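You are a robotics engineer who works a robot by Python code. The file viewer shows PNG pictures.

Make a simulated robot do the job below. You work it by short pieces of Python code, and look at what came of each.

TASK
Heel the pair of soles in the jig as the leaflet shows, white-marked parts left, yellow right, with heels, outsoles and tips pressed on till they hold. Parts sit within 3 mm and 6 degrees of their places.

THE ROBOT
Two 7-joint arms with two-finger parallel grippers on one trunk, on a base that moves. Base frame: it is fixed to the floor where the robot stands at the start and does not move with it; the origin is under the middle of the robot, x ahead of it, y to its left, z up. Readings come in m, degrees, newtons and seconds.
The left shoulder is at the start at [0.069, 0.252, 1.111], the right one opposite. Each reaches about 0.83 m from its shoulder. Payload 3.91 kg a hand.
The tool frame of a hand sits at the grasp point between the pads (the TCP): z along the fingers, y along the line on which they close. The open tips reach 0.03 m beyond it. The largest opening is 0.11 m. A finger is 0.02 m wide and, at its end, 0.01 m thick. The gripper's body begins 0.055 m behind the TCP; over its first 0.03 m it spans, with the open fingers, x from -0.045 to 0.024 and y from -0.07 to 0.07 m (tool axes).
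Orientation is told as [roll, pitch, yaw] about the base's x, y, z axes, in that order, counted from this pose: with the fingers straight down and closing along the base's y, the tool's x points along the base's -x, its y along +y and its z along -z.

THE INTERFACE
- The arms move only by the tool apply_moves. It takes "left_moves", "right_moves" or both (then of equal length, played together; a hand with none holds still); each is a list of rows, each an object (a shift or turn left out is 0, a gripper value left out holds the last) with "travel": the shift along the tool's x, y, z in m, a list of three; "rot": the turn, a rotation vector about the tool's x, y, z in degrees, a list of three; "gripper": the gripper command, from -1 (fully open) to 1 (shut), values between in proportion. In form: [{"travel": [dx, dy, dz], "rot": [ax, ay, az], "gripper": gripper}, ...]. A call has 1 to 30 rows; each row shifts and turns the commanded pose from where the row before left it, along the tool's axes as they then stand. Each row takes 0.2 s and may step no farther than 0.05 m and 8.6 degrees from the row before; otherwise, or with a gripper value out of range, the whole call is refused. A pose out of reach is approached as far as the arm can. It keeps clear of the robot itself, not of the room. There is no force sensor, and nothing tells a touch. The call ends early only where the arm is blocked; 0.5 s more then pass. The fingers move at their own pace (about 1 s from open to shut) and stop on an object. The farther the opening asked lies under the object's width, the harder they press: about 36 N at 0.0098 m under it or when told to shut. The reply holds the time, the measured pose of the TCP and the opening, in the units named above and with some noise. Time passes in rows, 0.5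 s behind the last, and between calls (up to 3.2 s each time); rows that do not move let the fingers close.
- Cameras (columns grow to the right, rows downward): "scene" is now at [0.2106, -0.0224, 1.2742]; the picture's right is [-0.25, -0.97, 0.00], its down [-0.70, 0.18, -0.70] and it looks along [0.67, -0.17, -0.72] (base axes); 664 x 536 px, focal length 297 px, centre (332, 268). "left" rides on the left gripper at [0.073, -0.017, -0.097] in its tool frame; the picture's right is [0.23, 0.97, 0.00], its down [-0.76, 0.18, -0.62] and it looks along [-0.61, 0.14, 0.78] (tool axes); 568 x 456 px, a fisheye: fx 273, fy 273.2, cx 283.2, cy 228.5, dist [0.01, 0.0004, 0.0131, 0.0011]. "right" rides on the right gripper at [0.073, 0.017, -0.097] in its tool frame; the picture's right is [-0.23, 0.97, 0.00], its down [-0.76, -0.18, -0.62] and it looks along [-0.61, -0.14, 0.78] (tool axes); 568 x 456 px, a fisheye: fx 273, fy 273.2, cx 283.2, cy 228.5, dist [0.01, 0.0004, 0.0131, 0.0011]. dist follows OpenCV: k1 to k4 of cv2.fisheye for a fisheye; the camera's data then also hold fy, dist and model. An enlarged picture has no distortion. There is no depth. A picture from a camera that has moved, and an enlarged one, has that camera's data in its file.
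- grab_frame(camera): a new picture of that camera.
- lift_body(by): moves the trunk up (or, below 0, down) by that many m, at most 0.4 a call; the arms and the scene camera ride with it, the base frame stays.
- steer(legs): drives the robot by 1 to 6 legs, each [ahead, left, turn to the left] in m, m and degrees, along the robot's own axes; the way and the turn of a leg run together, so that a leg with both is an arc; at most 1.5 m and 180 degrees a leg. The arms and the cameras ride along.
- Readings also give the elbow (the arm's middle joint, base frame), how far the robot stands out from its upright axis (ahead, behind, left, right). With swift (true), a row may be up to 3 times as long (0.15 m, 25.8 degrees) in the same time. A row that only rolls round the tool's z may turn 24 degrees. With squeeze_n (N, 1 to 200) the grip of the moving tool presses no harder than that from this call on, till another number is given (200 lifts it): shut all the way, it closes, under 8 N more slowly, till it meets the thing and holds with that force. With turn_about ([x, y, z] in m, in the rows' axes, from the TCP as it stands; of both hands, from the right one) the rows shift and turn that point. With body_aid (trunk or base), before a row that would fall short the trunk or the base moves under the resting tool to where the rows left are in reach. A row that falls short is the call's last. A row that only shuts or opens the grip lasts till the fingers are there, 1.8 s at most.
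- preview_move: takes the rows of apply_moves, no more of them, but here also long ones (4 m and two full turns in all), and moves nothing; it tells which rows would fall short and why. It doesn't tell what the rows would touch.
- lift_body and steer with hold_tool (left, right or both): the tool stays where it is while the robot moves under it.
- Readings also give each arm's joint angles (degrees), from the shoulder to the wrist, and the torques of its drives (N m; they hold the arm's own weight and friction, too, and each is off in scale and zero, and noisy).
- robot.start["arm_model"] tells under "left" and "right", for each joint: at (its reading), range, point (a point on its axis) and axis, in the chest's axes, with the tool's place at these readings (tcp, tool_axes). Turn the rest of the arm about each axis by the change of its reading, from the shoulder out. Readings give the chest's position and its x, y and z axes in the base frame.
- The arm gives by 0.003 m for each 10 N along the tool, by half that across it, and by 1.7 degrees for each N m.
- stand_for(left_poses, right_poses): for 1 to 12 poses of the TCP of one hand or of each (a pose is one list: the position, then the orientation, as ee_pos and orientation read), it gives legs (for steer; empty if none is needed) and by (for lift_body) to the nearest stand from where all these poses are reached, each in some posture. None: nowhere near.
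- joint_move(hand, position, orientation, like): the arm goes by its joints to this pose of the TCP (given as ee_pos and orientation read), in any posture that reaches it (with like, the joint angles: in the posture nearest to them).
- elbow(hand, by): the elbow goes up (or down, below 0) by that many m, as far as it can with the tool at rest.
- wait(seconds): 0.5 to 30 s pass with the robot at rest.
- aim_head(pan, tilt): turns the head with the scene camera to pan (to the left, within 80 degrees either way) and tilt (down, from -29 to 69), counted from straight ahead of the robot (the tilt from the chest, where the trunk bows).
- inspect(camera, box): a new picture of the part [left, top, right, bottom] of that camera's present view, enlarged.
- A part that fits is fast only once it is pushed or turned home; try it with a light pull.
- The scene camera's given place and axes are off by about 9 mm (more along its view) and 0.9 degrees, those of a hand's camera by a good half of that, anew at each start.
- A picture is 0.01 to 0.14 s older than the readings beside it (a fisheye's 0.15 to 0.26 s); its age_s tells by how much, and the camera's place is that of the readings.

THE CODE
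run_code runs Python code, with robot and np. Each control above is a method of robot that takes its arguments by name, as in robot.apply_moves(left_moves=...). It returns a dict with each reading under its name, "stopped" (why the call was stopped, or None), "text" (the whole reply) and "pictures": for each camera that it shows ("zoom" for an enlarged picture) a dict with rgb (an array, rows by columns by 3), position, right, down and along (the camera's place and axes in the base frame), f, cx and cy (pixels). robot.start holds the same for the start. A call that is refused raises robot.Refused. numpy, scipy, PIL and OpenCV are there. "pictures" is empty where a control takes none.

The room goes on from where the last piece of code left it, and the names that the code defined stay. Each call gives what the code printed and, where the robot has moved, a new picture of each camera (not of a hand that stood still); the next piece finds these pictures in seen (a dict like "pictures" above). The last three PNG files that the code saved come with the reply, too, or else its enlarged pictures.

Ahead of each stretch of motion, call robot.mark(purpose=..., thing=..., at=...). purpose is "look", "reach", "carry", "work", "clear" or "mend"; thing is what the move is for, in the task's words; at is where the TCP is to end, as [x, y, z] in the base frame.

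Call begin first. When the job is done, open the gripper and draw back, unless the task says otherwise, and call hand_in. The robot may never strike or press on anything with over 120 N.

Request:
begin()

```text
The code runs in /workdir/runs/start0.
time_s: 0.0
left_ee_pos: [0.36, 0.0631, 1.1135]
left_orientation: [0.0, 0.0, 0.1]
left_finger_gap: 0.1097
left_joint angles: [134.3, 23.0, -70.3, 114.7, 114.4, -106.4, 97.8]
left_joint torques: [15.61, 0.55, 7.66, -3.43, -0.11, 0.16, 0.03]
left_elbow: [0.3719, 0.3566, 1.2028]
right_ee_pos: [0.3666, -0.2291, 1.199]
right_orientation: [0.0, 0.0, 0.0]
right_finger_gap: 0.1101
right_joint angles: [16.6, 140.9, 44.9, 111.9, -36.0, 88.8, -132.0]
right_joint torques: [9.56, 4.32, 4.74, -6.18, -0.05, -0.04, -0.01]
right_elbow: [0.1464, -0.4446, 1.3725]
trunk travel left (down, up): [-0.375, 0.139]
robot x, y, heading: [-0.0011, 0.0026, 0.2]
stands out: [0.445, 0.3, 0.423, 0.524]
chest position: [0.0509, -0.0009, 1.1208]
chest axes: [[0.8749, 0.0, -0.4843], [0.0, 1.0, 0.0], [0.4843, 0.0, 0.8749]]
head pan, tilt: [-14.5, 45.9]
at 0 s; pictures: scene, right, left
```

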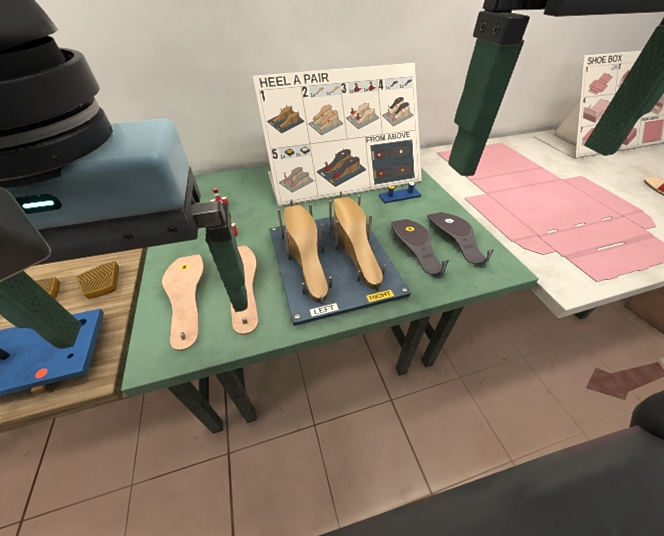

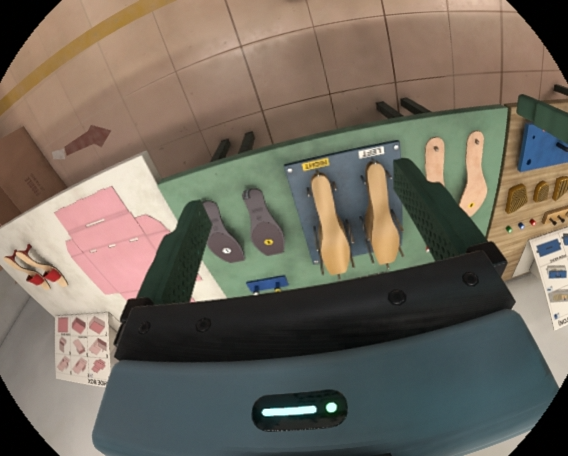

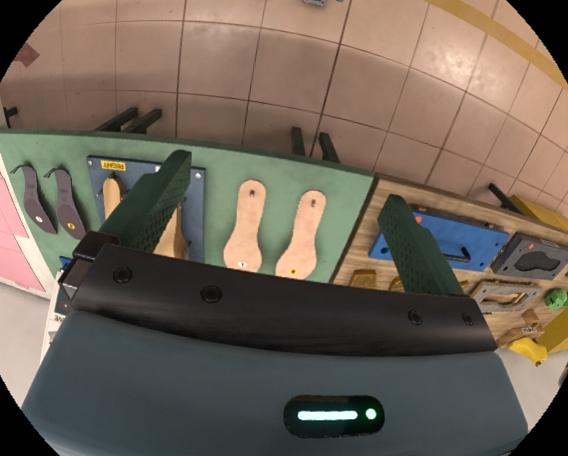

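```python
from PIL import Image
import cv2, json
def sv(p,name):
    Image.fromarray(p['rgb']).save(name)
def insp(cam,box,name):
    r=robot.inspect(camera=cam,box=box)
    p=r['pictures']['zoom']
    sv(p,name)
    return p
print(robot.start.keys())
print({k:v for k,v in robot.start.items() if k not in('pictures','text')})
for k,p in robot.start['pictures'].items():
    print(k,{a:b for a,b in p.items() if a!='rgb'})
z1=insp('scene',[245,55,435,210],'a.png')
print({a:b for a,b in z1.items() if a!='rgb'},z1['rgb'].shape)
z2=insp('scene',[255,75,345,150],'b.png')
z3=insp('scene',[335,70,425,145],'c.png')
```

```text
dict_keys(['stopped', 'text', 'time_s', 'left_ee_pos', 'left_orientation', 'left_finger_gap', 'left_joint angles', 'left_joint torques', 'left_elbow', 'right_ee_pos', 'right_orientation', 'right_finger_gap', 'right_joint angles', 'right_joint torques', 'right_elbow', 'trunk travel left (down, up)', 'robot x, y, heading', 'stands out', 'chest position', 'chest axes', 'head pan, tilt', 'pictures', 'arm_model'])
{'stopped': None, 'time_s': 0.0, 'left_ee_pos': [0.36, 0.0631, 1.1135], 'left_orientation': [0.0, 0.0, 0.1], 'left_finger_gap': 0.1097, 'left_joint angles': [134.3, 23.0, -70.3, 114.7, 114.4, -106.4, 97.8], 'left_joint torques': [15.61, 0.55, 7.66, -3.43, -0.11, 0.16, 0.03], 'left_elbow': [0.3719, 0.3566, 1.2028], 'right_ee_pos': [0.3666, -0.2291, 1.199], 'right_orientation': [0.0, 0.0, 0.0], 'right_finger_gap': 0.1101, 'right_joint angles': [16.6, 140.9, 44.9, 111.9, -36.0, 88.8, -132.0], 'right_joint torques': [9.56, 4.32, 4.74, -6.18, -0.05, -0.04, -0.01], 'right_elbow': [0.1464, -0.4446, 1.3725], 'trunk travel left (down, up)': [-0.375, 0.139], 'robot x, y, heading': [-0.0011, 0.0026, 0.2], 'stands out': [0.445, 0.3, 0.423, 0.524], 'chest position':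 [0.0509, -0.0009, 1.1208], 'chest axes': [[0.8749, 0.0, -0.4843], [0.0, 1.0, 0.0], [0.4843, 0.0, 0.8749]], 'head pan, tilt': [-14.5, 45.9], 'arm_model': {'left': {'at': [134.28, 22.98, -70.29, 114.66, 114.44, -106.37, 97.82], 'range': [[-66.0, 170.0], [-23.0, 147.0], [-147.0, 147.0], [2.0, 144.0], [-164.0, 164.0], [-115.0, 115.0], [-172.0, 172.0]], 'point': [[0.02, 0.182, 0.0], [0.02, 0.252, 0.0], [0.0858, 0.291, 0.0642], [0.2402, 0.3559, 0.2288], [0.234, 0.2623, 0.2707], [0.1818, 0.0637, 0.3092], [0.2084, 0.0637, 0.2611]], 'axis': [[0.0, -1.0, 0.0], [-0.6981, 0.0, 0.716], [-0.6591, -0.3904, -0.6427], [0.7515, -0.3104, -0.5821], [0.2498, 0.9506, -0.1844], [-0.8668, 0.1347, -0.4801], [-0.4844, 0.0005, 0.8748]], 'slides': [False, False, False, False, False, False, False], 'tcp': [0.2738, 0.0636, 0.143], 'tool_axes': [[-0.8748, -0.0014, -0.4844], [-0.0009, 1.0, -0.0011], [0.4844, -0.0005, -0.8748]]}, 'right': {'at': [16.58, 140.93, 44.88, 111.92, -36.01, 88.77, -131.95], 'range': [[-66.0, 170.0], [-23.0, 147.0], [-147.0, 147.0], [2.0, 144.0], [-164.0, 164.0], [-115.0, 115.0], [-172.0, 172.0]], 'point': [[0.02, -0.182, 0.0], [0.02, -0.252, 0.0], [-0.0021, -0.3149, 0.0743], [-0.0371, -0.4453, 0.2665], [0.0214, -0.3836, 0.3242], [0.1457, -0.2283, 0.388], [0.1723, -0.2283, 0.3399]], 'axis': [[0.0, -1.0, 0.0], [-0.9584, 0.0, -0.2853], [-0.2215, -0.6303, 0.7441], [-0.8037, 0.5501, 0.2267], [0.595, 0.7436, 0.3051], [-0.6506, 0.6685, -0.3604], [0.4846, 0.0, -0.8747]], 'slides': [False, False, False, False, False, False, False], 'tcp': [0.2377, -0.2283, 0.2218], 'tool_axes': [[-0.8747, 0.0, -0.4846], [0.0, 1.0, 0.0], [0.4846, 0.0, -0.8747]]}}}
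scene {'position': array([ 0.2106, -0.0224,  1.2742]), 'right': array([-0.2506, -0.9681,  0.    ]), 'down': array([-0.6952,  0.18  , -0.6959]), 'along': array([ 0.6737, -0.1744, -0.7181]), 'f': 296.6, 'cx': 332.0, 'cy': 268.0, 'age_s': 0.041}
right {'position': array([ 0.2928, -0.2116,  1.2965]), 'right': array([ 2.269e-01,  9.740e-01, -2.000e-04]), 'down': array([ 0.7622, -0.1775,  0.6224]), 'along': array([ 0.6063, -0.1413, -0.7827]), 'f': 273.0, 'cx': 283.2, 'cy': 228.5, 'fy': 273.2, 'dist': array([0.01  , 0.0004, 0.0131, 0.0011]), 'model': 'fisheye', 'age_s': 0.175}
left {'position': array([0.287 , 0.0469, 1.2101]), 'right': array([-2.285e-01,  9.735e-01,  6.000e-04]), 'down': array([0.7606, 0.1781, 0.6243]), 'along': array([ 0.6076,  0.1431, -0.7812]), 'f': 273.0, 'cx': 283.2, 'cy': 228.5, 'fy': 273.2, 'dist': array([0.01  , 0.0004, 0.0131, 0.0011]), 'model': 'fisheye', 'age_s': 0.177}
{'position': array([ 0.2106, -0.0224,  1.2742]), 'right': array([-0.2506, -0.9681,  0.    ]), 'down': array([-0.6952,  0.18  , -0.6959]), 'along': array([ 0.6737, -0.1744, -0.7181]), 'f': 1025.8, 'cx': 304.3, 'cy': 736.6, 'age_s': 0.041} (536, 664, 3)
at 0 s; pictures: a.png, b.png, c.png
```

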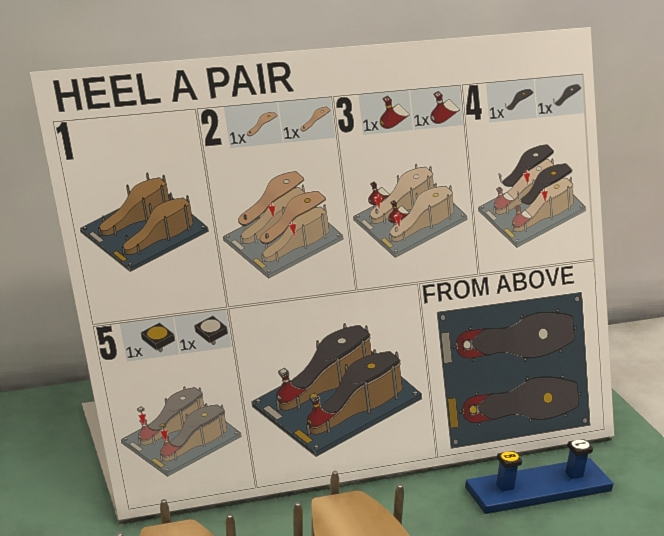

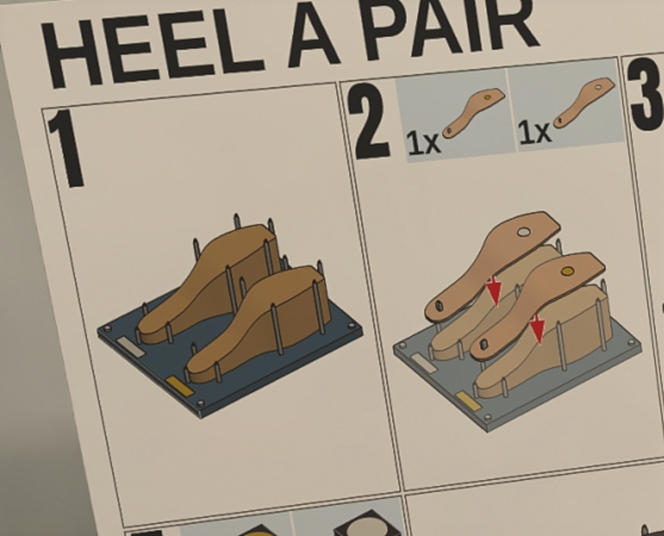

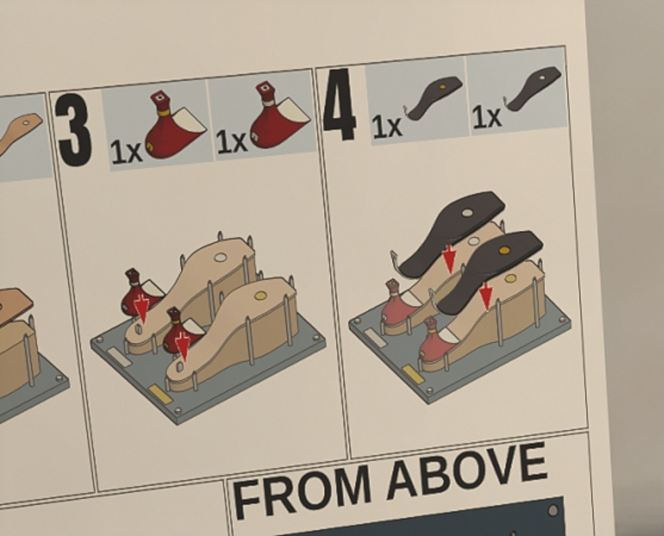

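```python
z=insp('scene',[265,140,325,200],'a.png')
z=insp('scene',[310,135,372,195],'b.png')
z=insp('scene',[365,130,425,190],'c.png')
```

```text
at 0 s; pictures: a.png, b.png, c.png
```

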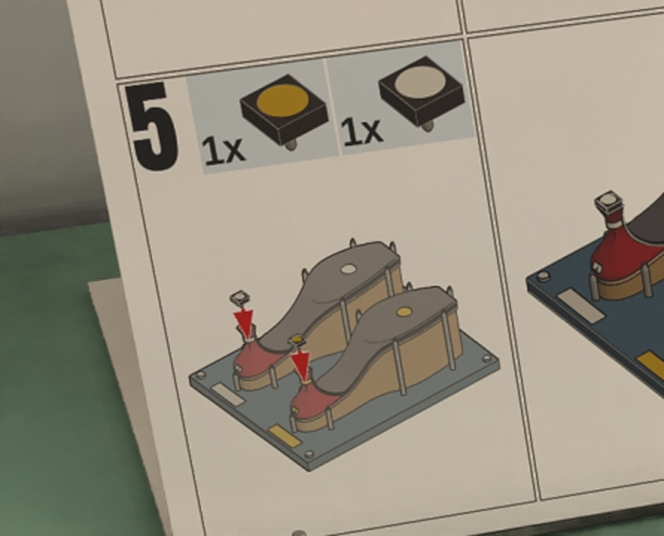

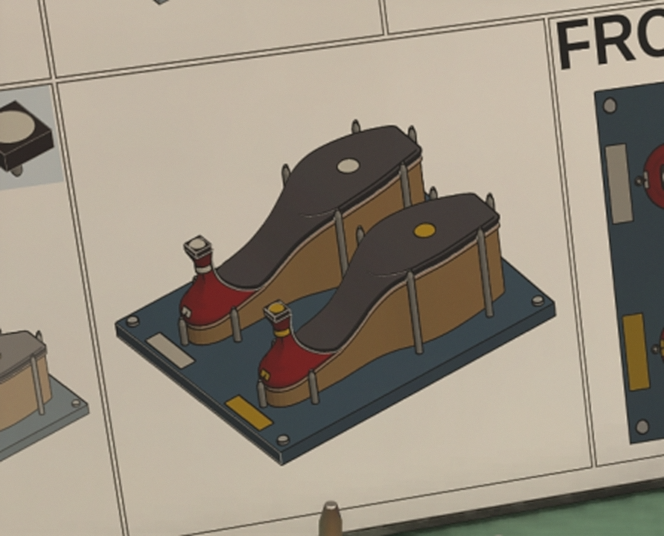

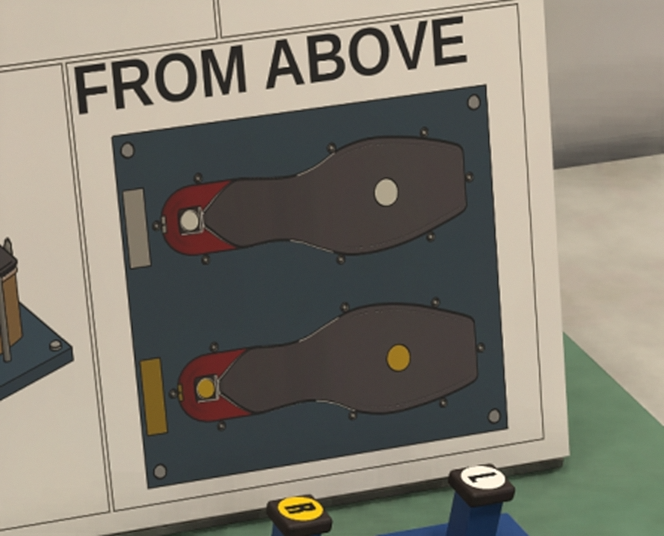

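```python
zj=insp('scene',[260,185,420,330],'a.png')
zo=insp('scene',[380,190,500,290],'b.png')
zi=insp('scene',[150,175,290,360],'c.png')
```

```text
at 0 s; pictures: a.png, b.png, c.png
```

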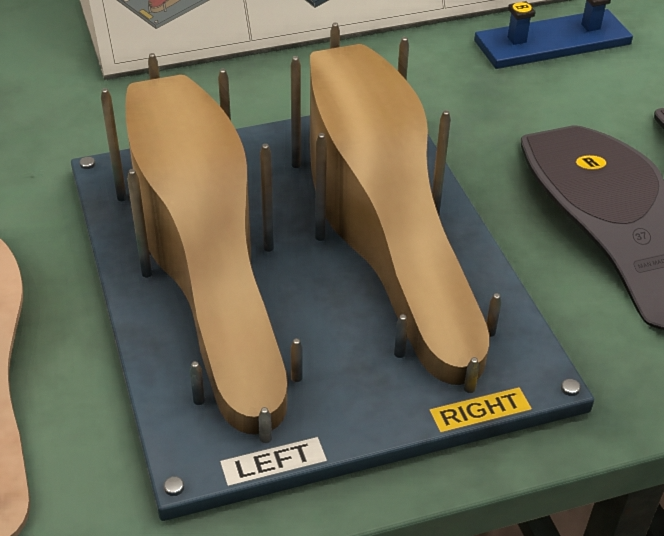

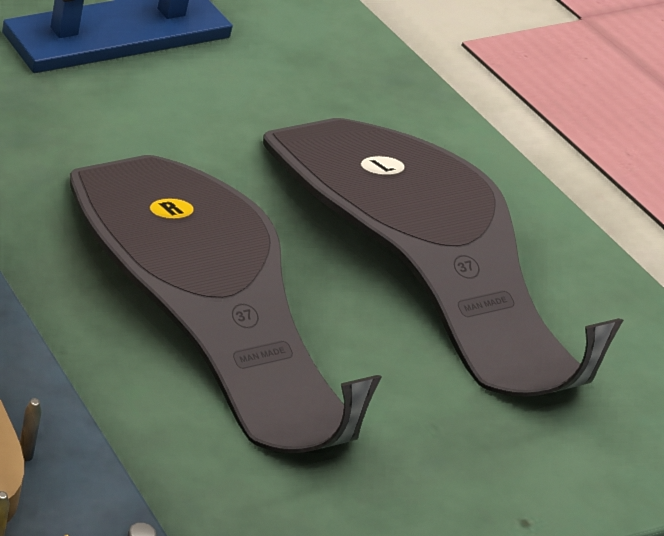

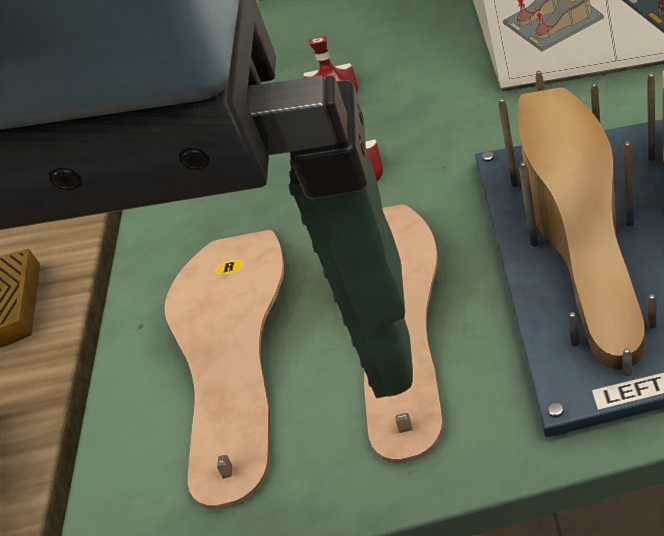

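```python
zr=insp('right',[275,130,415,280],'a.png')
print({a:b for a,b in zr.items() if a!='rgb'},zr['rgb'].shape)
zl=insp('left',[205,165,345,285],'b.png')
print({a:b for a,b in zl.items() if a!='rgb'},zl['rgb'].shape)
zr2=insp('right',[395,115,515,260],'c.png')
```

```text
{'position': array([ 0.2928, -0.2116,  1.2965]), 'right': array([ 2.269e-01,  9.740e-01, -2.000e-04]), 'down': array([ 0.7622, -0.1775,  0.6224]), 'along': array([ 0.6063, -0.1413, -0.7827]), 'f': 922.0, 'cx': 45.6, 'cy': 377.3, 'age_s': 0.175} (568, 568, 3)
{'position': array([0.287 , 0.0469, 1.2101]), 'right': array([-2.285e-01,  9.735e-01,  6.000e-04]), 'down': array([0.7606, 0.1781, 0.6243]), 'along': array([ 0.6076,  0.1431, -0.7812]), 'f': 1063.1, 'cx': 318.7, 'cy': 298.6, 'age_s': 0.177} (568, 568, 3)
at 0 s; pictures: a.png, b.png, c.png
```

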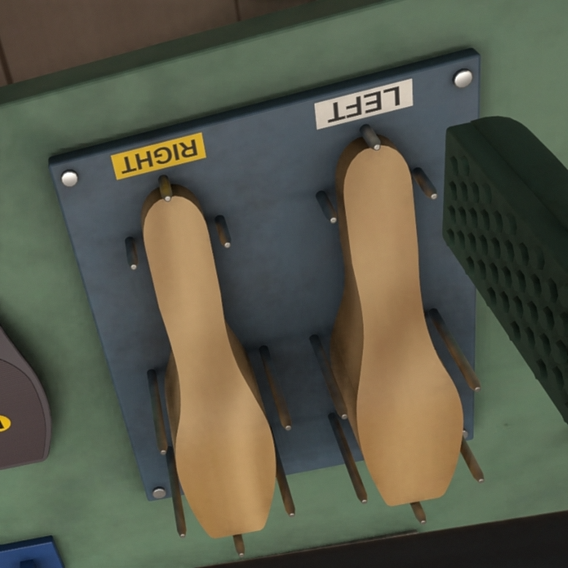

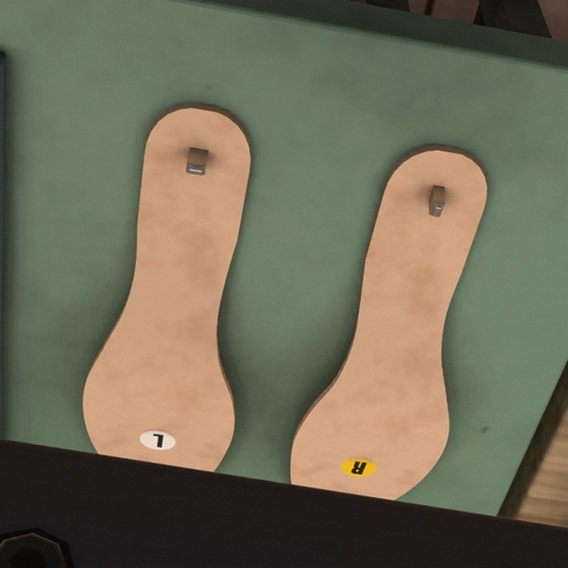

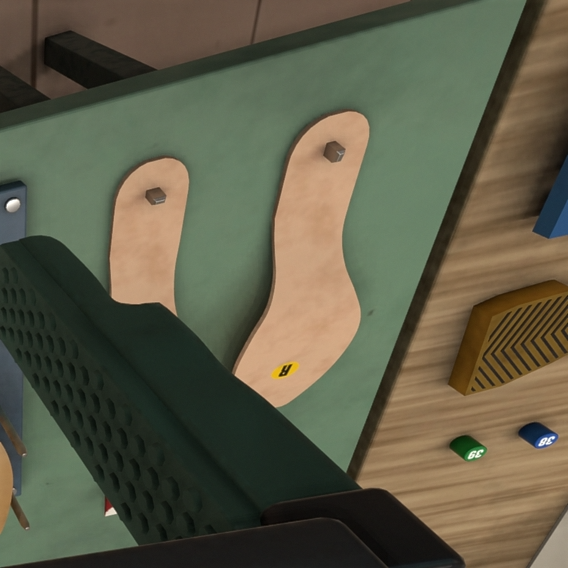

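```python
from scipy.spatial.transform import Rotation as Rot
from scipy.optimize import least_squares
np.set_printoptions(precision=4,suppress=True,linewidth=150)
def camR(p): 
    M=np.array([p['right'],p['down'],p['along']],float).T
    U,S,Vt=np.linalg.svd(M); return U@Vt
def ray_c(p,u,v):
    if p.get('model')=='fisheye':
        K=np.array([[p['f'],0,p['cx']],[0,p['fy'],p['cy']],[0,0,1.]])
        x=(u-p['cx'])/p['f']; y=(v-p['cy'])/p['fy']; rd=np.hypot(x,y); th=rd; k=p['dist']
        for i in range(20):
            f=th*(1+k[0]*th**2+k[1]*th**4+k[2]*th**6+k[3]*th**8)-rd
            th-=f/(1+3*k[0]*th**2+5*k[1]*th**4+7*k[2]*th**6+9*k[3]*th**8)
        s=np.sin(th)/max(rd,1e-9)
        return np.array([x*s,y*s,np.cos(th)])
    d=np.array([(u-p['cx'])/p['f'],(v-p['cy'])/p['f'],1.]); return d/np.linalg.norm(d)
def ray(p,u,v): return np.array(p['position']),camR(p)@ray_c(p,u,v)
def proj_c(p,c):
    c=np.atleast_2d(c)
    if p.get('model')=='fisheye':
        r=np.hypot(c[:,0],c[:,1]); th=np.arctan2(r,c[:,2]); k=p['dist']
        rd=th*(1+k[0]*th**2+k[1]*th**4+k[2]*th**6+k[3]*th**8)
        s=rd/np.maximum(r,1e-9)
        return np.c_[p['cx']+p['f']*c[:,0]*s,p['cy']+p['fy']*c[:,1]*s]
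    return np.c_[p['cx']+p['f']*c[:,0]/c[:,2],p['cy']+p['f']*c[:,1]/c[:,2]]
def proj(p,X): return proj_c(p,(np.atleast_2d(X)-p['position'])@camR(p))
def tri(*obs):
    A=np.zeros((3,3));b=np.zeros(3);rs=[ray(*o) for o in obs]
    for o,d in rs:
        P=np.eye(3)-np.outer(d,d);A+=P;b+=P@o
    X=np.linalg.solve(A,b)
    return X,[round(float(np.linalg.norm(np.cross(X-o,d))*1000),1) for o,d in rs]
def onz(p,u,v,z):
    o,d=ray(p,u,v); return o+d*(z-o[2])/d[2]
F={'scrNL':((174,485),(463,78)),'scrNR':((571,386),(69,178)),'scrFL':((87,162),(466,435)),
'Lheel':((264,410),(376,147)),'Rheel':((474,360),(168,198)),
'Lh_l':((195,363),(434,197)),'Lh_r':((297,341),(334,220)),'Rh_l':((403,316),(227,245)),'Rh_r':((497,295),(134,267)),
'Lm_l':((132,172),(477,387)),'Lm_r':((265,146),(345,416)),'Rm_l':((321,135),(288,428)),'Rm_r':((446,114),(164,452)),
'Lf_l':((106,92),(481,479)),'Lf_r':((223,72),(364,500)),'Rf_l':((295,59),(292,514)),'Rf_r':((404,40),(183,534)),
'Ltoe':((153,55),(423,521)),'Rtoe':((335,24),(241,554))}
for k,(a,b) in F.items(): print(k,*tri((zj,*a),(zr,*b)))
```

```text
scrNL [ 0.5134 -0.0416  0.8383] [6.0, 6.0]
scrNR [ 0.5199 -0.2478  0.8428] [5.9, 5.9]
scrFL [ 0.7612 -0.0302  0.8441] [5.9, 5.9]
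Lheel [ 0.5313 -0.0903  0.8581] [6.1, 6.1]
Rheel [ 0.5337 -0.1981  0.8615] [5.9, 5.9]
Lh_l [ 0.5629 -0.0629  0.8651] [6.1, 6.1]
Lh_r [ 0.5637 -0.1147  0.8664] [5.9, 5.9]
Rh_l [ 0.566  -0.1713  0.867 ] [6.2, 6.2]
Rh_r [ 0.5669 -0.2224  0.8687] [5.9, 5.9]
Lm_l [ 0.6598 -0.0514  0.9102] [6.8, 6.8]
Lm_r [ 0.6633 -0.1227  0.9112] [6.4, 6.4]
Rm_l [ 0.6655 -0.1542  0.9108] [6.4, 6.4]
Rm_r [ 0.6665 -0.2254  0.9117] [5.8, 5.8]
Lf_l [ 0.7284 -0.047   0.9145] [6.5, 6.5]
Lf_r [ 0.7311 -0.1142  0.9144] [6.7, 6.7]
Rf_l [ 0.7333 -0.157   0.9147] [6.7, 6.7]
Rf_r [ 0.7351 -0.2238  0.9157] [6.8, 6.8]
Ltoe [ 0.7605 -0.0786  0.9127] [6.9, 6.9]
Rtoe [ 0.7661 -0.1905  0.9127] [7.1, 7.1]
at 0 s; pictures: none, as the robot has not moved
```

```python
zh=insp('scene',[190,175,260,250],'a.png')
zro=insp('right',[190,175,300,300],'b.png')
zt=insp('scene',[370,170,430,215],'c.png')
print('heel far',onz(zi,318,42,0.88),'heel near base',onz(zi,375,175,0.825))
print('tipR',onz(zj,521,7,0.865))
print('insole L tenon',tri((zi,404,422),(zl,197,167),(zr2,158,197)))
print('insole R tenon',tri((zi,225,464),(zl,437,206),(zr2,338,153)))
print('insole R mark',tri((zi,229,267),(zl,358,468),(zr2,286,370)))
```

```text
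heel far [0.9166 0.0952 0.88  ] heel near base [0.7931 0.0636 0.825 ]
tipR [ 0.8415 -0.3454  0.865 ]
insole L tenon (array([0.5305, 0.0504, 0.8304]), [7.4, 4.1, 3.9])
insole R tenon (array([0.526 , 0.1531, 0.8312]), [7.6, 4.5, 4.0])
insole R mark (array([0.6863, 0.1605, 0.8375]), [8.3, 3.9, 4.9])
at 0 s; pictures: a.png, b.png, c.png
```

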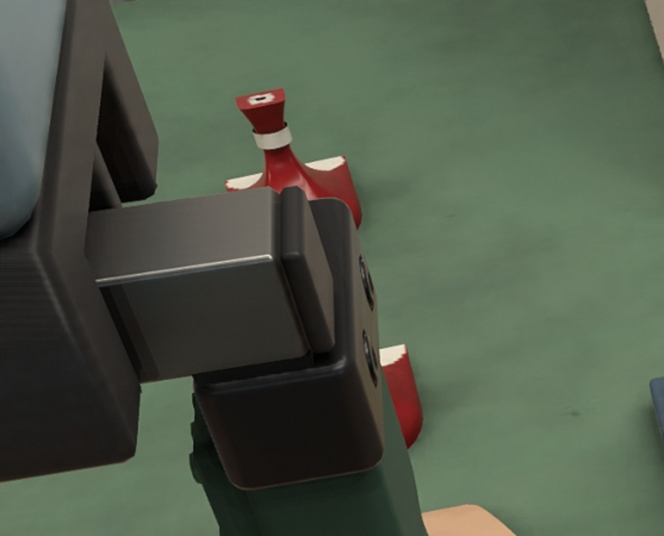

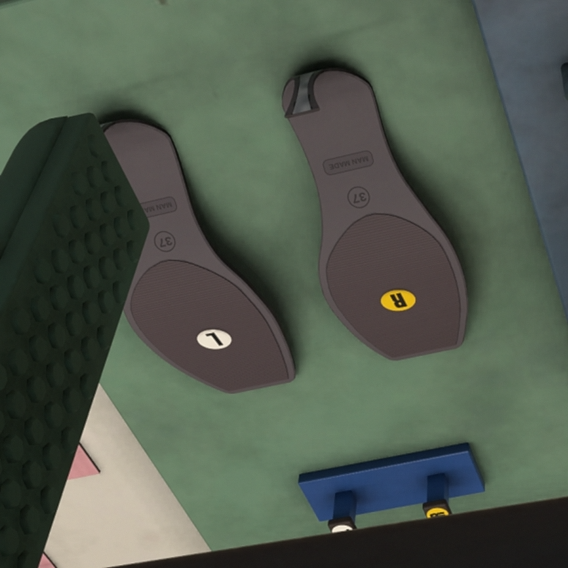

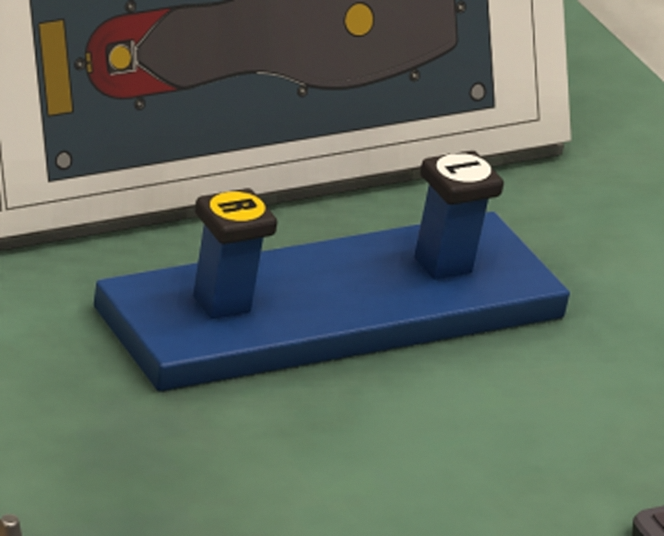

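```python
print(tri((zt,237,205),(zro,437,513)),tri((zt,463,168),(zro,341,531)))
print(tri((zo,171,208),(zro,398,300)),tri((zo,383,165),(zro,214,339)))
Lp=[[0.60,0.05,0.85,0,0,0],[0.60,0.155,0.85,0,0,0],[0.61,-0.09,0.88,0,-13,0],[0.61,-0.2,0.88,0,-13,0],[0.92,0.09,0.88,0,0,0],[0.92,0.09,0.95,0,0,0],[0.80,0.08,0.88,0,0,0],[0.55,-0.09,0.91,0,0,0],[0.55,-0.2,0.91,0,0,0],[0.55,-0.2,0.99,0,0,0]]
Rp=[[0.62,-0.33,0.85,0,0,0],[0.62,-0.43,0.85,0,0,0],[0.63,-0.09,0.9,0,-13,0],[0.63,-0.2,0.9,0,-13,0],[0.85,-0.35,0.88,0,0,0],[0.85,-0.41,0.88,0,0,0],[0.85,-0.41,0.95,0,0,0],[0.55,-0.09,0.93,0,0,0],[0.55,-0.2,0.93,0,0,0],[0.55,-0.09,0.99,0,0,0]]
r=robot.stand_for(left_poses=Lp,right_poses=Rp); print(r['text'])
r=robot.stand_for(left_poses=Lp); print(r['text'])
r=robot.stand_for(right_poses=Rp); print(r['text'])
print(robot.start['text'])
```

```text
(array([ 0.8308, -0.3463,  0.8641]), [7.5, 7.5]) (array([ 0.8357, -0.4064,  0.8626]), [7.3, 7.3])
(array([ 0.6757, -0.3292,  0.8505]), [6.5, 6.5]) (array([ 0.6767, -0.4284,  0.854 ]), [6.2, 6.2])
legs: [[0.3, -0.15, 0.0]]
by: 0.1
legs: [[0.3, 0.075, 0.0], [0.0, 0.0, -30.0]]
by: 0.1
legs: [[0.3, -0.15, 0.0], [0.0, 0.0, 15.0]]
by: 0.1
time_s: 0.0
left_ee_pos: [0.36, 0.0631, 1.1135]
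left_orientation: [0.0, 0.0, 0.1]
left_finger_gap: 0.1097
left_joint angles: [134.3, 23.0, -70.3, 114.7, 114.4, -106.4, 97.8]
left_joint torques: [15.61, 0.55, 7.66, -3.43, -0.11, 0.16, 0.03]
left_elbow: [0.3719, 0.3566, 1.2028]
right_ee_pos: [0.3666, -0.2291, 1.199]
right_orientation: [0.0, 0.0, 0.0]
right_finger_gap: 0.1101
right_joint angles: [16.6, 140.9, 44.9, 111.9, -36.0, 88.8, -132.0]
right_joint torques: [9.56, 4.32, 4.74, -6.18, -0.05, -0.04, -0.01]
right_elbow: [0.1464, -0.4446, 1.3725]
trunk travel left (down, up): [-0.375, 0.139]
robot x, y, heading: [-0.0011, 0.0026, 0.2]
stands out: [0.445, 0.3, 0.423, 0.524]
chest position: [0.0509, -0.0009, 1.1208]
chest axes: [[0.8749, 0.0, -0.4843], [0.0, 1.0, 0.0], [0.4843, 0.0, 0.8749]]
head pan, tilt: [-14.5, 45.9]
at 0 s; pictures: scene
```

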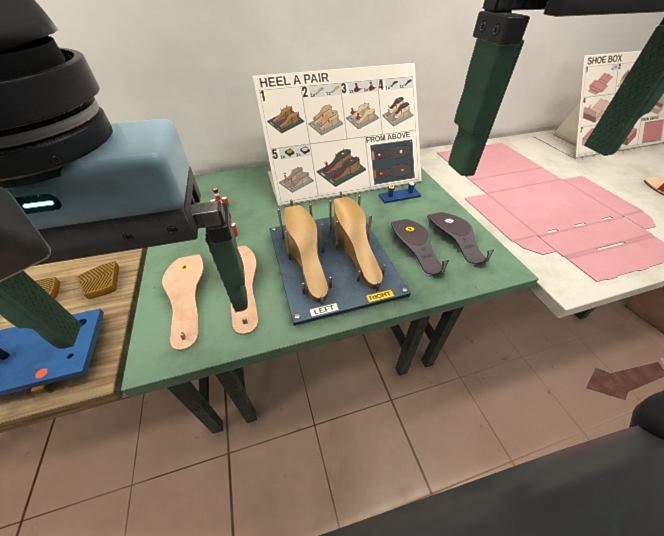

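```python
S0=robot.start['pictures']
print('left leg feet',onz(S0['scene'],217,431,0),onz(S0['scene'],249,420,0),onz(S0['scene'],402,373,0),onz(S0['scene'],427,365,0))
print(onz(S0['left'],297,130,0),onz(S0['left'],324,135,0),onz(S0['left'],132,109,0),onz(S0['left'],157,112,0))
print('table front',onz(S0['scene'],122,390,0.82),onz(S0['scene'],538,281,0.82))
print('base bit',[onz(S0['left'],315,5,z) for z in (0.05,0.15,0.3)])
AM=robot.start['arm_model']
def FK(hand,q,full=False):
    m=AM[hand]; R=np.eye(3); t=np.zeros(3); pts=[];axs=[]
    for i in range(7):
        a=np.array(m['axis'][i]);a=a/np.linalg.norm(a);p=np.array(m['point'][i])
        pts.append(R@p+t);axs.append(R@a)
        Ri=Rot.from_rotvec(a*np.radians(q[i]-m['at'][i])).as_matrix()
        t=R@(p-Ri@p)+t; R=R@Ri
    P=R@np.array(m['tcp'])+t; Rt=R@np.array(m['tool_axes']).T
    if full: return P,Rt,np.array(pts),np.array(axs)
    return P,Rt
R0=np.diag([-1.,1,-1])
def ori2R(o): return Rot.from_euler('xyz',o,degrees=True).as_matrix()@R0
def R2ori(R): return Rot.from_matrix(R@R0.T).as_euler('xyz',degrees=True)
st=robot.start
C=np.array(st['chest axes']).T; cp=np.array(st['chest position'])
for h in('left','right'):
    P,Rt,pts,axs=FK(h,st[h+'_joint angles'],True); print(h,C@P+cp,R2ori(C@Rt)); print((C@pts.T).T+cp)
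z=insp('left',[260,0,380,60],'a.png')
z=insp('scene',[150,280,480,450],'b.png')
```

```text
left leg feet [0.6608 0.3248 0.    ] [0.6701 0.2014 0.    ] [ 0.6974 -0.4705  0.    ] [ 0.7038 -0.5958  0.    ]
[0.6549 0.1986 0.    ] [0.6473 0.3259 0.    ] [ 0.6813 -0.6028  0.    ] [ 0.6834 -0.4666  0.    ]
table front [0.4662 0.2422 0.82  ] [ 0.4953 -0.5314  0.82  ]
base bit [array([0.1021, 0.1286, 0.05  ]), array([0.1181, 0.1216, 0.15  ]), array([0.142, 0.111, 0.3  ])]
left [0.3598 0.0629 1.1133] [ 0.0137 -0.0784  0.056 ]
[[0.0684 0.1811 1.1111]
 [0.0684 0.2511 1.1111]
 [0.157  0.2901 1.1354]
 [0.3718 0.3551 1.2047]
 [0.3866 0.2615 1.2444]
 [0.3595 0.0629 1.3033]
 [0.3596 0.0629 1.2483]]
right [ 0.3662 -0.2293  1.2   ] [ 0.0288 -0.0367  0.0468]
[[ 0.0684 -0.1829  1.1111]
 [ 0.0684 -0.2529  1.1111]
 [ 0.085  -0.3158  1.1868]
 [ 0.1474 -0.4463  1.3719]
 [ 0.2265 -0.3847  1.3941]
 [ 0.3662 -0.2294  1.39  ]
 [ 0.3662 -0.2293  1.335 ]]
at 0 s; pictures: a.png, b.png
```

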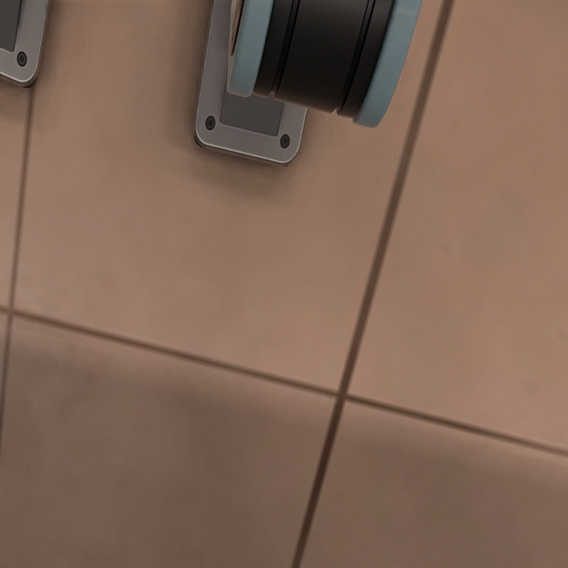

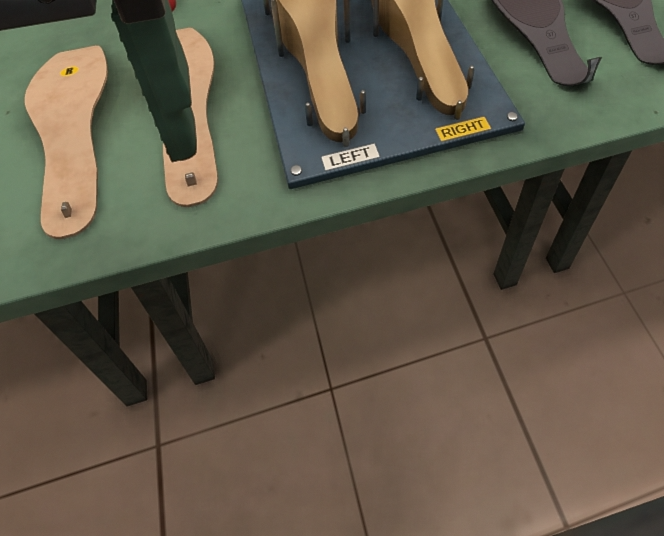

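```python
def IK(hand,P,R,q0,cp,C,w=0.0005):
    m=AM[hand]; lo=np.array(m['range'])[:,0]+1; hi=np.array(m['range'])[:,1]-1
    Pc=C.T@(np.array(P)-cp); Rc=C.T@R
    def f(q):
        p,r=FK(hand,q); return np.r_[(p-Pc)*100,Rot.from_matrix(r@Rc.T).as_rotvec()*30,w*(q-q0)]
    s=least_squares(f,np.clip(q0,lo+.01,hi-.01),bounds=(lo,hi))
    return s.x,np.linalg.norm(s.fun[:6])
for nm,kw in [('farheel',dict(left_poses=[Lp[4],Lp[5]])),('farheel tilt',dict(left_poses=[[0.91,0.09,0.88,0,-13,0],[0.91,0.09,0.95,0,-13,0]])),('nearL',dict(left_poses=Lp[:4]+Lp[7:])),('R',dict(right_poses=Rp[:4]+Rp[7:]))]:
    print(nm,robot.stand_for(**kw)['text'].replace('\n',' '))
for bx,by in [(0.24,-0.1)]:
    for h,PP in(('left',Lp),('right',Rp)):
        q=np.array(st[h+'_joint angles'])
        for p in PP:
            q1,e=IK(h,p[:3],ori2R(p[3:]),q,cp+[bx,by,0],C)
            el=C@FK(h,q1,True)[2][3]+cp+[bx,by,0]
            print(h,p,np.round(q1),round(e,3),el)
```

```text
farheel legs: [[0.375, 0.0, 0.0]] by: 0.0
farheel tilt legs: [[0.3, -0.075, 0.0]] by: 0.0
nearL legs: [[0.15, -0.075, 0.0]] by: 0.0
R legs: [[0.075, 0.0, 0.0]] by: 0.0
left [0.6, 0.05, 0.85, 0, 0, 0] [108.  43. -93. 132.  77. -88.  89.] 0.0 [0.567  0.3562 1.0596]
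left [0.6, 0.155, 0.85, 0, 0, 0] [108.  64. -93. 135.  77. -85.  72.] 0.0 [0.4786 0.4365 1.076 ]
left [0.61, -0.09, 0.88, 0, -13, 0] [115.  15. -95. 123.  71. -91. 109.] 0.0 [0.6361 0.2103 1.0841]
left [0.61, -0.2, 0.88, 0, -13, 0] [118.  -4. -97. 105.  75. -88. 110.] 0.0 [0.6381 0.0984 1.0996]
left [0.92, 0.09, 0.88, 0, 0, 0] [116.  15. -92.  44.  90. -86.  29.] 0.0 [0.6366 0.2104 1.0915]
left [0.92, 0.09, 0.95, 0, 0, 0] [122.  16. -90.  44.  91. -92.  29.] 0.0 [0.6366 0.2116 1.1263]
left [0.8, 0.08, 0.88, 0, 0, 0] [114.  34. -90.  89.  86. -87.  55.] 0.0 [0.5993 0.3138 1.0873]
left [0.55, -0.09, 0.91, 0, 0, 0] [115.  15. -89. 127.  87. -92. 112.] 0.0 [0.6373 0.2059 1.0904]
left [0.55, -0.2, 0.91, 0, 0, 0] [118.  -4. -91. 108.  89. -89. 112.] 0.0 [0.6378 0.0958 1.1046]
left [0.55, -0.2, 0.99, 0, 0, 0] [127.  -4. -84. 106.  99. -93. 111.] 0.0 [0.6346 0.096  1.158 ]
right [0.62, -0.33, 0.85, 0, 0, 0] [ -27.  140.   34.  131.  -90.   49. -102.] 0.0 [ 0.5436 -0.5518  1.2405]
right [0.62, -0.43, 0.85, 0, 0, 0] [ -18.  123.   22.  129.  -90.   54. -121.] 0.0 [ 0.4654 -0.6268  1.2205]
right [0.63, -0.09, 0.9, 0, -13, 0] [ -65.  146.   89.  131. -109.   81.  -83.] 9.792 [ 0.6003 -0.5141  1.09  ]
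right [0.63, -0.2, 0.9, 0, -13, 0] [ -65.  146.   89.  132. -108.   91.  -82.] 0.489 [ 0.6003 -0.5141  1.0901]
right [0.85, -0.35, 0.88, 0, 0, 0] [ -54.  146.   70.   75.  -80.   76. -141.] 0.0 [ 0.5989 -0.5157  1.1388]
right [0.85, -0.41, 0.88, 0, 0, 0] [ -42.  146.   47.   74.  -64.   65. -152.] 0.0 [ 0.587  -0.5209  1.1873]
right [0.85, -0.41, 0.95, 0, 0, 0] [ -34.  146.   46.   75.  -60.   71. -153.] 0.0 [ 0.5744 -0.521   1.2234]
right [0.55, -0.09, 0.93, 0, 0, 0] [-60. 146.  90. 136. -90.  80. -77.] 10.029 [ 0.601  -0.5141  1.1181]
right [0.55, -0.2, 0.93, 0, 0, 0] [-59. 146.  90. 139. -88.  89. -75.] 0.808 [ 0.6009 -0.5141  1.1218]
right [0.55, -0.09, 0.99, 0, 0, 0] [-46. 146.  90. 135. -76.  77. -79.] 9.948 [ 0.591  -0.5141  1.1872]
at 0 s; pictures: scene
```

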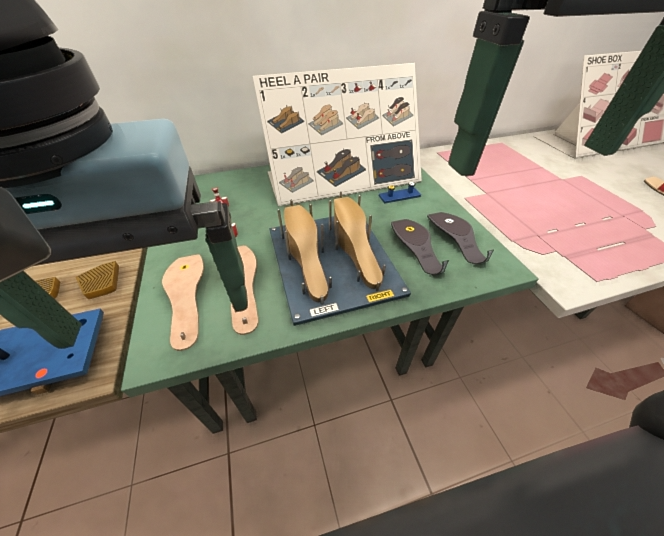

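```python
from scipy.spatial.transform import Slerp
last=dict(robot.start)
LOG=[]
def pose(h,r=None):
    r=r or last
    return np.array(r[h+'_ee_pos'],float),ori2R(r[h+'_orientation'])
def rows_from(P0,R0_,poses):
    rows=[];P=np.array(P0,float);R=R0_
    for it in poses:
        P1,R1=np.array(it[0],float),it[1]
        row={'travel':[float(x) for x in R.T@(P1-P)],'rot':[float(x) for x in np.degrees(Rot.from_matrix(R.T@R1).as_rotvec())]}
        if len(it)>2 and it[2] is not None: row['gripper']=float(it[2])
        rows.append(row);P,R=P1,R1
    return rows
P,R=pose('left')
for tgt in ([0.68,0.19,0.88],[0.70,0.19,0.88],[0.66,0.19,0.88]):
    r=robot.preview_move(left_moves=rows_from(P,R,[([0.4,0.15,0.95],R0),(tgt,R0)])); print(tgt,r['text'][:400])
P,R=pose('left')
r=robot.preview_move(left_moves=rows_from(P,R,[([0.36,0.15,0.9],R0),([0.37,-0.1,0.95],ori2R([0,-13,0])),([0.37,-0.1,0.88],ori2R([0,-13,0])),([0.31,-0.1,0.99],R0),([0.31,-0.1,0.9],R0)])); print(r['text'][:600])
P,R=pose('right')
r=robot.preview_move(right_moves=rows_from(P,R,[([0.38,-0.23,0.85],R0),([0.39,0.01,0.95],ori2R([0,-13,0])),([0.31,0.01,0.99],R0),([0.31,0.01,0.92],R0)])); print(r['text'][:600])
```

```text
[0.68, 0.19, 0.88] every row is in reach
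[0.7, 0.19, 0.88] every row is in reach
[0.66, 0.19, 0.88] every row is in reach
every row is in reach
right hand would fall short: row 2, 3, 4 (row 2: joint 2 at its end (1 is at the shoulder); short by 0.12 m and 6.0 degrees; the last pose is in reach with the trunk moved by 0.05 m; with body_aid the robot looks for a place from which the rows are in reach)
at 0 s; pictures: scene
```

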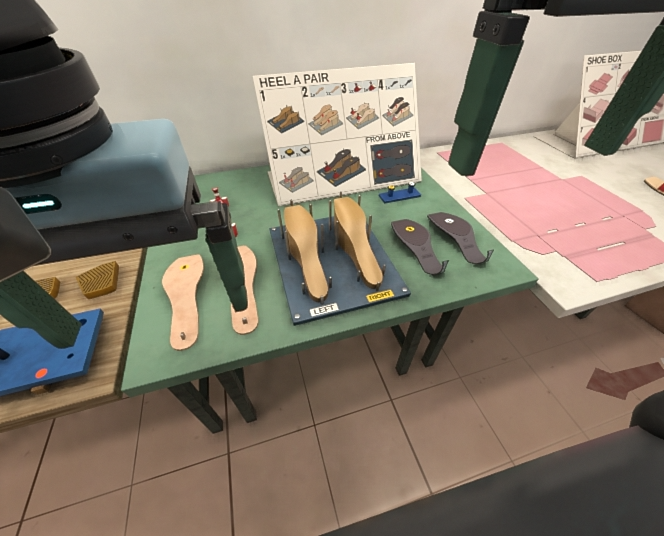

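```python
VIEWS={}
def mosaic(cam,box,name=None,rd=None,S=6):
    """sharp mosaic; for the scene cam a stitched pinhole, for hand cams a list of tiles"""
    l,t,r_,b=box
    W,H=(664,536) if cam=='scene' else (568,456)
    tw,th=(110,88) if cam=='scene' else (94,94)
    nx=max(1,int(np.ceil((r_-l-8)/(tw-8))));ny=max(1,int(np.ceil((b-t-8)/(th-8))))
    xs=np.linspace(l,max(l,r_-tw),nx);ys=np.linspace(t,max(t,b-th),ny)
    tiles=[]
    for y in ys:
        for x in xs:
            x=int(min(max(x,0),W-tw));y_=int(min(max(y,0),H-th))
            tiles.append(robot.inspect(camera=cam,box=[x,y_,x+tw,y_+th])['pictures']['zoom'])
    full=robot.grab_frame(camera=cam)
    V={'cam':cam,'tiles':tiles,'full':full['pictures'][cam],'rd':{k:v for k,v in (rd or last).items() if k not in('pictures','text','arm_model')}}
    if name: VIEWS[name]=V
    return V
import time
t0=time.time()
V=mosaic('scene',[150,175,500,360],'s0'); print(len(V['tiles']),time.time()-t0)
V=mosaic('right',[190,125,500,300],'r0'); print(len(V['tiles']),time.time()-t0)
V=mosaic('left',[5,150,340,285],'l0'); print(len(V['tiles']),time.time()-t0)
for t in VIEWS['r0']['tiles']+VIEWS['l0']['tiles']: print(t['rgb'].shape,t['f'],t['cx'],t['cy'],t['position'],t['along'])
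print(robot.grab_frame(camera='left').keys())
sv(VIEWS['r0']['tiles'][1],'a.png');sv(VIEWS['s0']['tiles'][5],'b.png');sv(VIEWS['l0']['tiles'][0],'c.png')
```

```text
12 9.28159785270691
8 21.49170422554016
8 35.3814058303833
(568, 568, 3) 1496.9 560.9 619.7 [ 0.2928 -0.2116  1.2965] [ 0.6063 -0.1413 -0.7827]
(568, 568, 3) 1522.9 127.5 620.6 [ 0.2928 -0.2116  1.2965] [ 0.6063 -0.1413 -0.7827]
(568, 568, 3) 1325.7 -249.6 599.1 [ 0.2928 -0.2116  1.2965] [ 0.6063 -0.1413 -0.7827]
(568, 568, 3) 973.1 -469.3 549.4 [ 0.2928 -0.2116  1.2965] [ 0.6063 -0.1413 -0.7827]
(568, 568, 3) 1551.7 563.5 134.3 [ 0.2928 -0.2116  1.2965] [ 0.6063 -0.1413 -0.7827]
(568, 568, 3) 1581.6 125.5 134.0 [ 0.2928 -0.2116  1.2965] [ 0.6063 -0.1413 -0.7827]
(568, 568, 3) 1382.4 -260.9 142.3 [ 0.2928 -0.2116  1.2965] [ 0.6063 -0.1413 -0.7827]
(568, 568, 3) 1035.4 -500.3 161.8 [ 0.2928 -0.2116  1.2965] [ 0.6063 -0.1413 -0.7827]
(568, 568, 3) 703.1 1126.4 412.5 [0.287  0.0469 1.2101] [ 0.6076  0.1431 -0.7812]
(568, 568, 3) 1119.3 1016.8 446.5 [0.287  0.0469 1.2101] [ 0.6076  0.1431 -0.7812]
(568, 568, 3) 1471.8 699.1 471.2 [0.287  0.0469 1.2101] [ 0.6076  0.1431 -0.7812]
(568, 568, 3) 1587.8 223.6 475.7 [0.287  0.0469 1.2101] [ 0.6076  0.1431 -0.7812]
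(568, 568, 3) 729.8 1147.3 243.8 [0.287  0.0469 1.2101] [ 0.6076  0.1431 -0.7812]
(568, 568, 3) 1151.8 1029.4 233.5 [0.287  0.0469 1.2101] [ 0.6076  0.1431 -0.7812]
(568, 568, 3) 1496.9 700.6 226.4 [0.287  0.0469 1.2101] [ 0.6076  0.1431 -0.7812]
(568, 568, 3) 1608.6 223.6 225.4 [0.287  0.0469 1.2101] [ 0.6076  0.1431 -0.7812]
dict_keys(['stopped', 'text', 'taken', 'pictures'])
at 0 s; pictures: a.png, b.png, c.png
```

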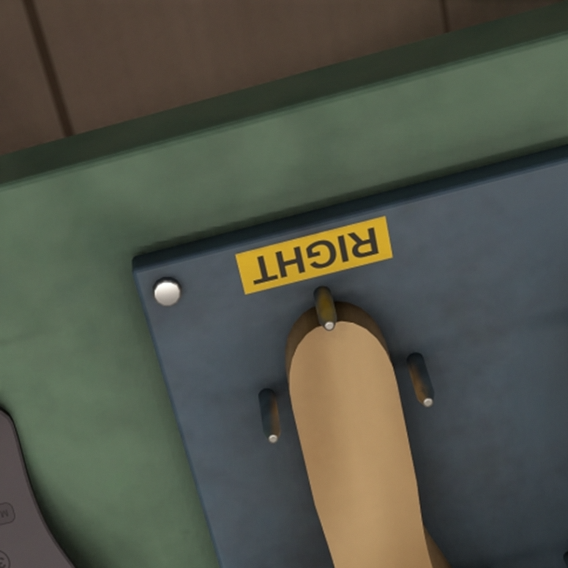

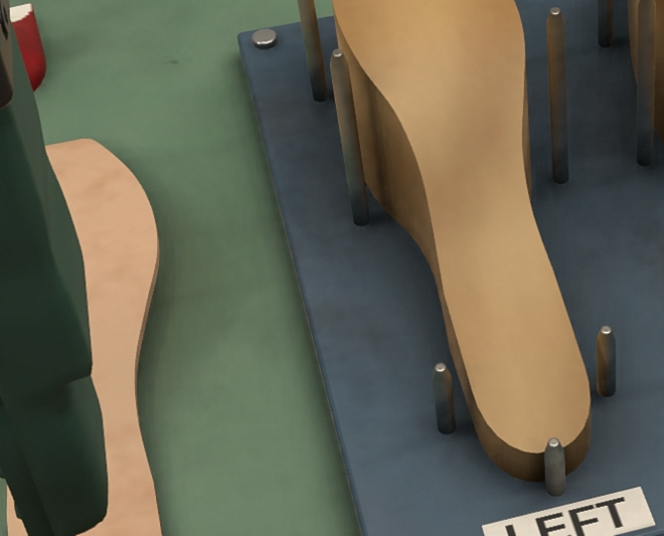

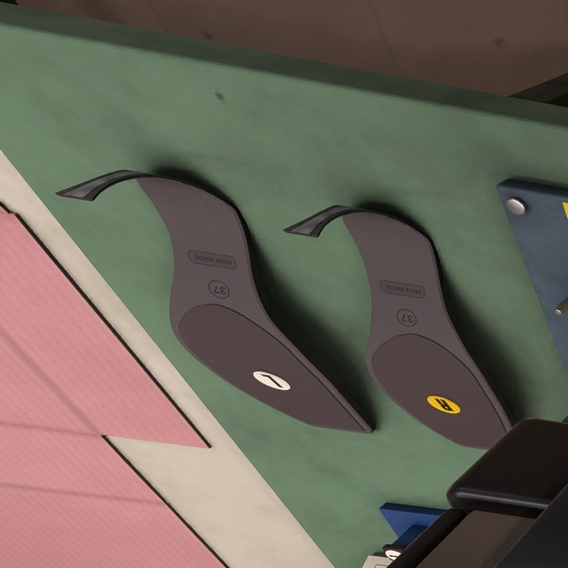

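```python
def upd(r):
    global last
    last={k:v for k,v in r.items() if k not in('pictures','text')}
    LOG.append(last); return r
robot.mark(purpose='reach',thing='white-marked insole',at=[0.60,-0.04,1.11])
r=upd(robot.steer(legs=[[0.24,-0.10,0]])); print(r['text'])
```

```text
time_s: 2.2
left_ee_pos: [0.6031, -0.0349, 1.1131]
left_orientation: [0.0, 0.0, 0.2]
left_finger_gap: 0.1097
left_joint angles: [134.3, 23.0, -70.3, 114.7, 114.4, -106.4, 97.8]
left_joint torques: [15.64, 0.65, 7.68, -3.6, -0.09, 0.15, 0.06]
left_elbow: [0.6136, 0.2569, 1.2034]
right_ee_pos: [0.6088, -0.3284, 1.1989]
right_orientation: [0.0, 0.0, 0.1]
right_finger_gap: 0.1101
right_joint angles: [16.6, 140.9, 44.9, 111.9, -36.0, 88.8, -131.9]
right_joint torques: [9.3, 3.99, 4.88, -6.03, -0.03, -0.02, -0.03]
right_elbow: [0.3893, -0.544, 1.3686]
trunk travel left (down, up): [-0.375, 0.139]
robot x, y, heading: [0.245, -0.0969, 0.3]
stands out: [0.445, 0.299, 0.423, 0.524]
chest position: [0.2943, -0.0998, 1.1199]
chest axes: [[0.8746, 0.0015, -0.4848], [-0.0016, 1.0, 0.0003], [0.4848, 0.0005, 0.8746]]
head pan, tilt: [-14.5, 45.9]
at 2 s; pictures: scene, right, left
```

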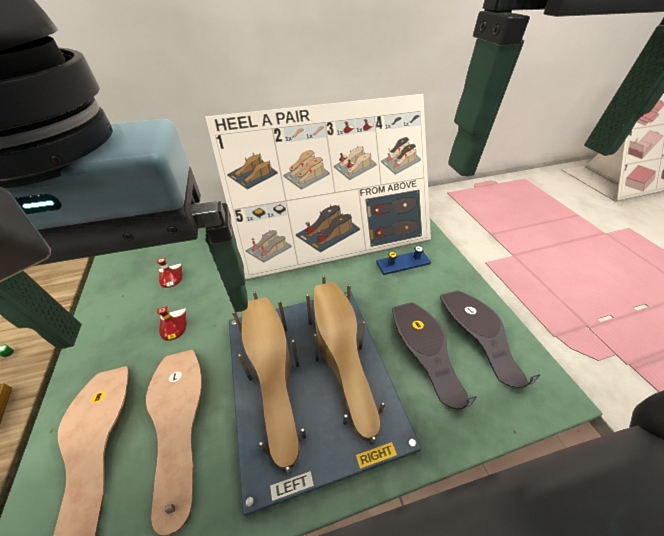

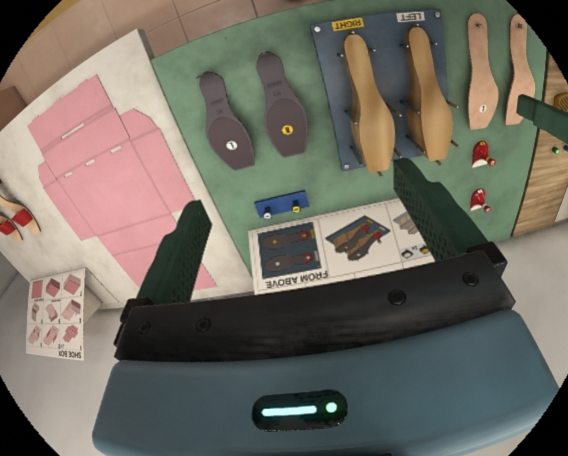

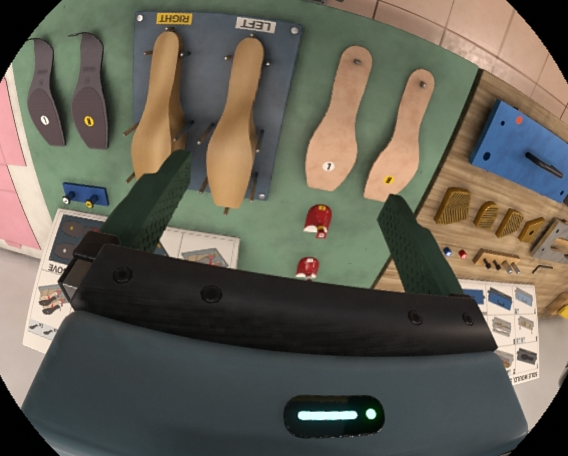

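```python
mosaic('scene',[45,235,545,536],'s1')
mosaic('right',[190,0,535,230],'r1')
mosaic('left',[20,0,445,290],'l1')
z=insp('scene',[125,250,225,345],'a.png')
z=insp('left',[275,195,365,285],'b.png')
z=insp('right',[440,130,530,220],'c.png')
```

```text
at 2 s; pictures: a.png, b.png, c.png
```

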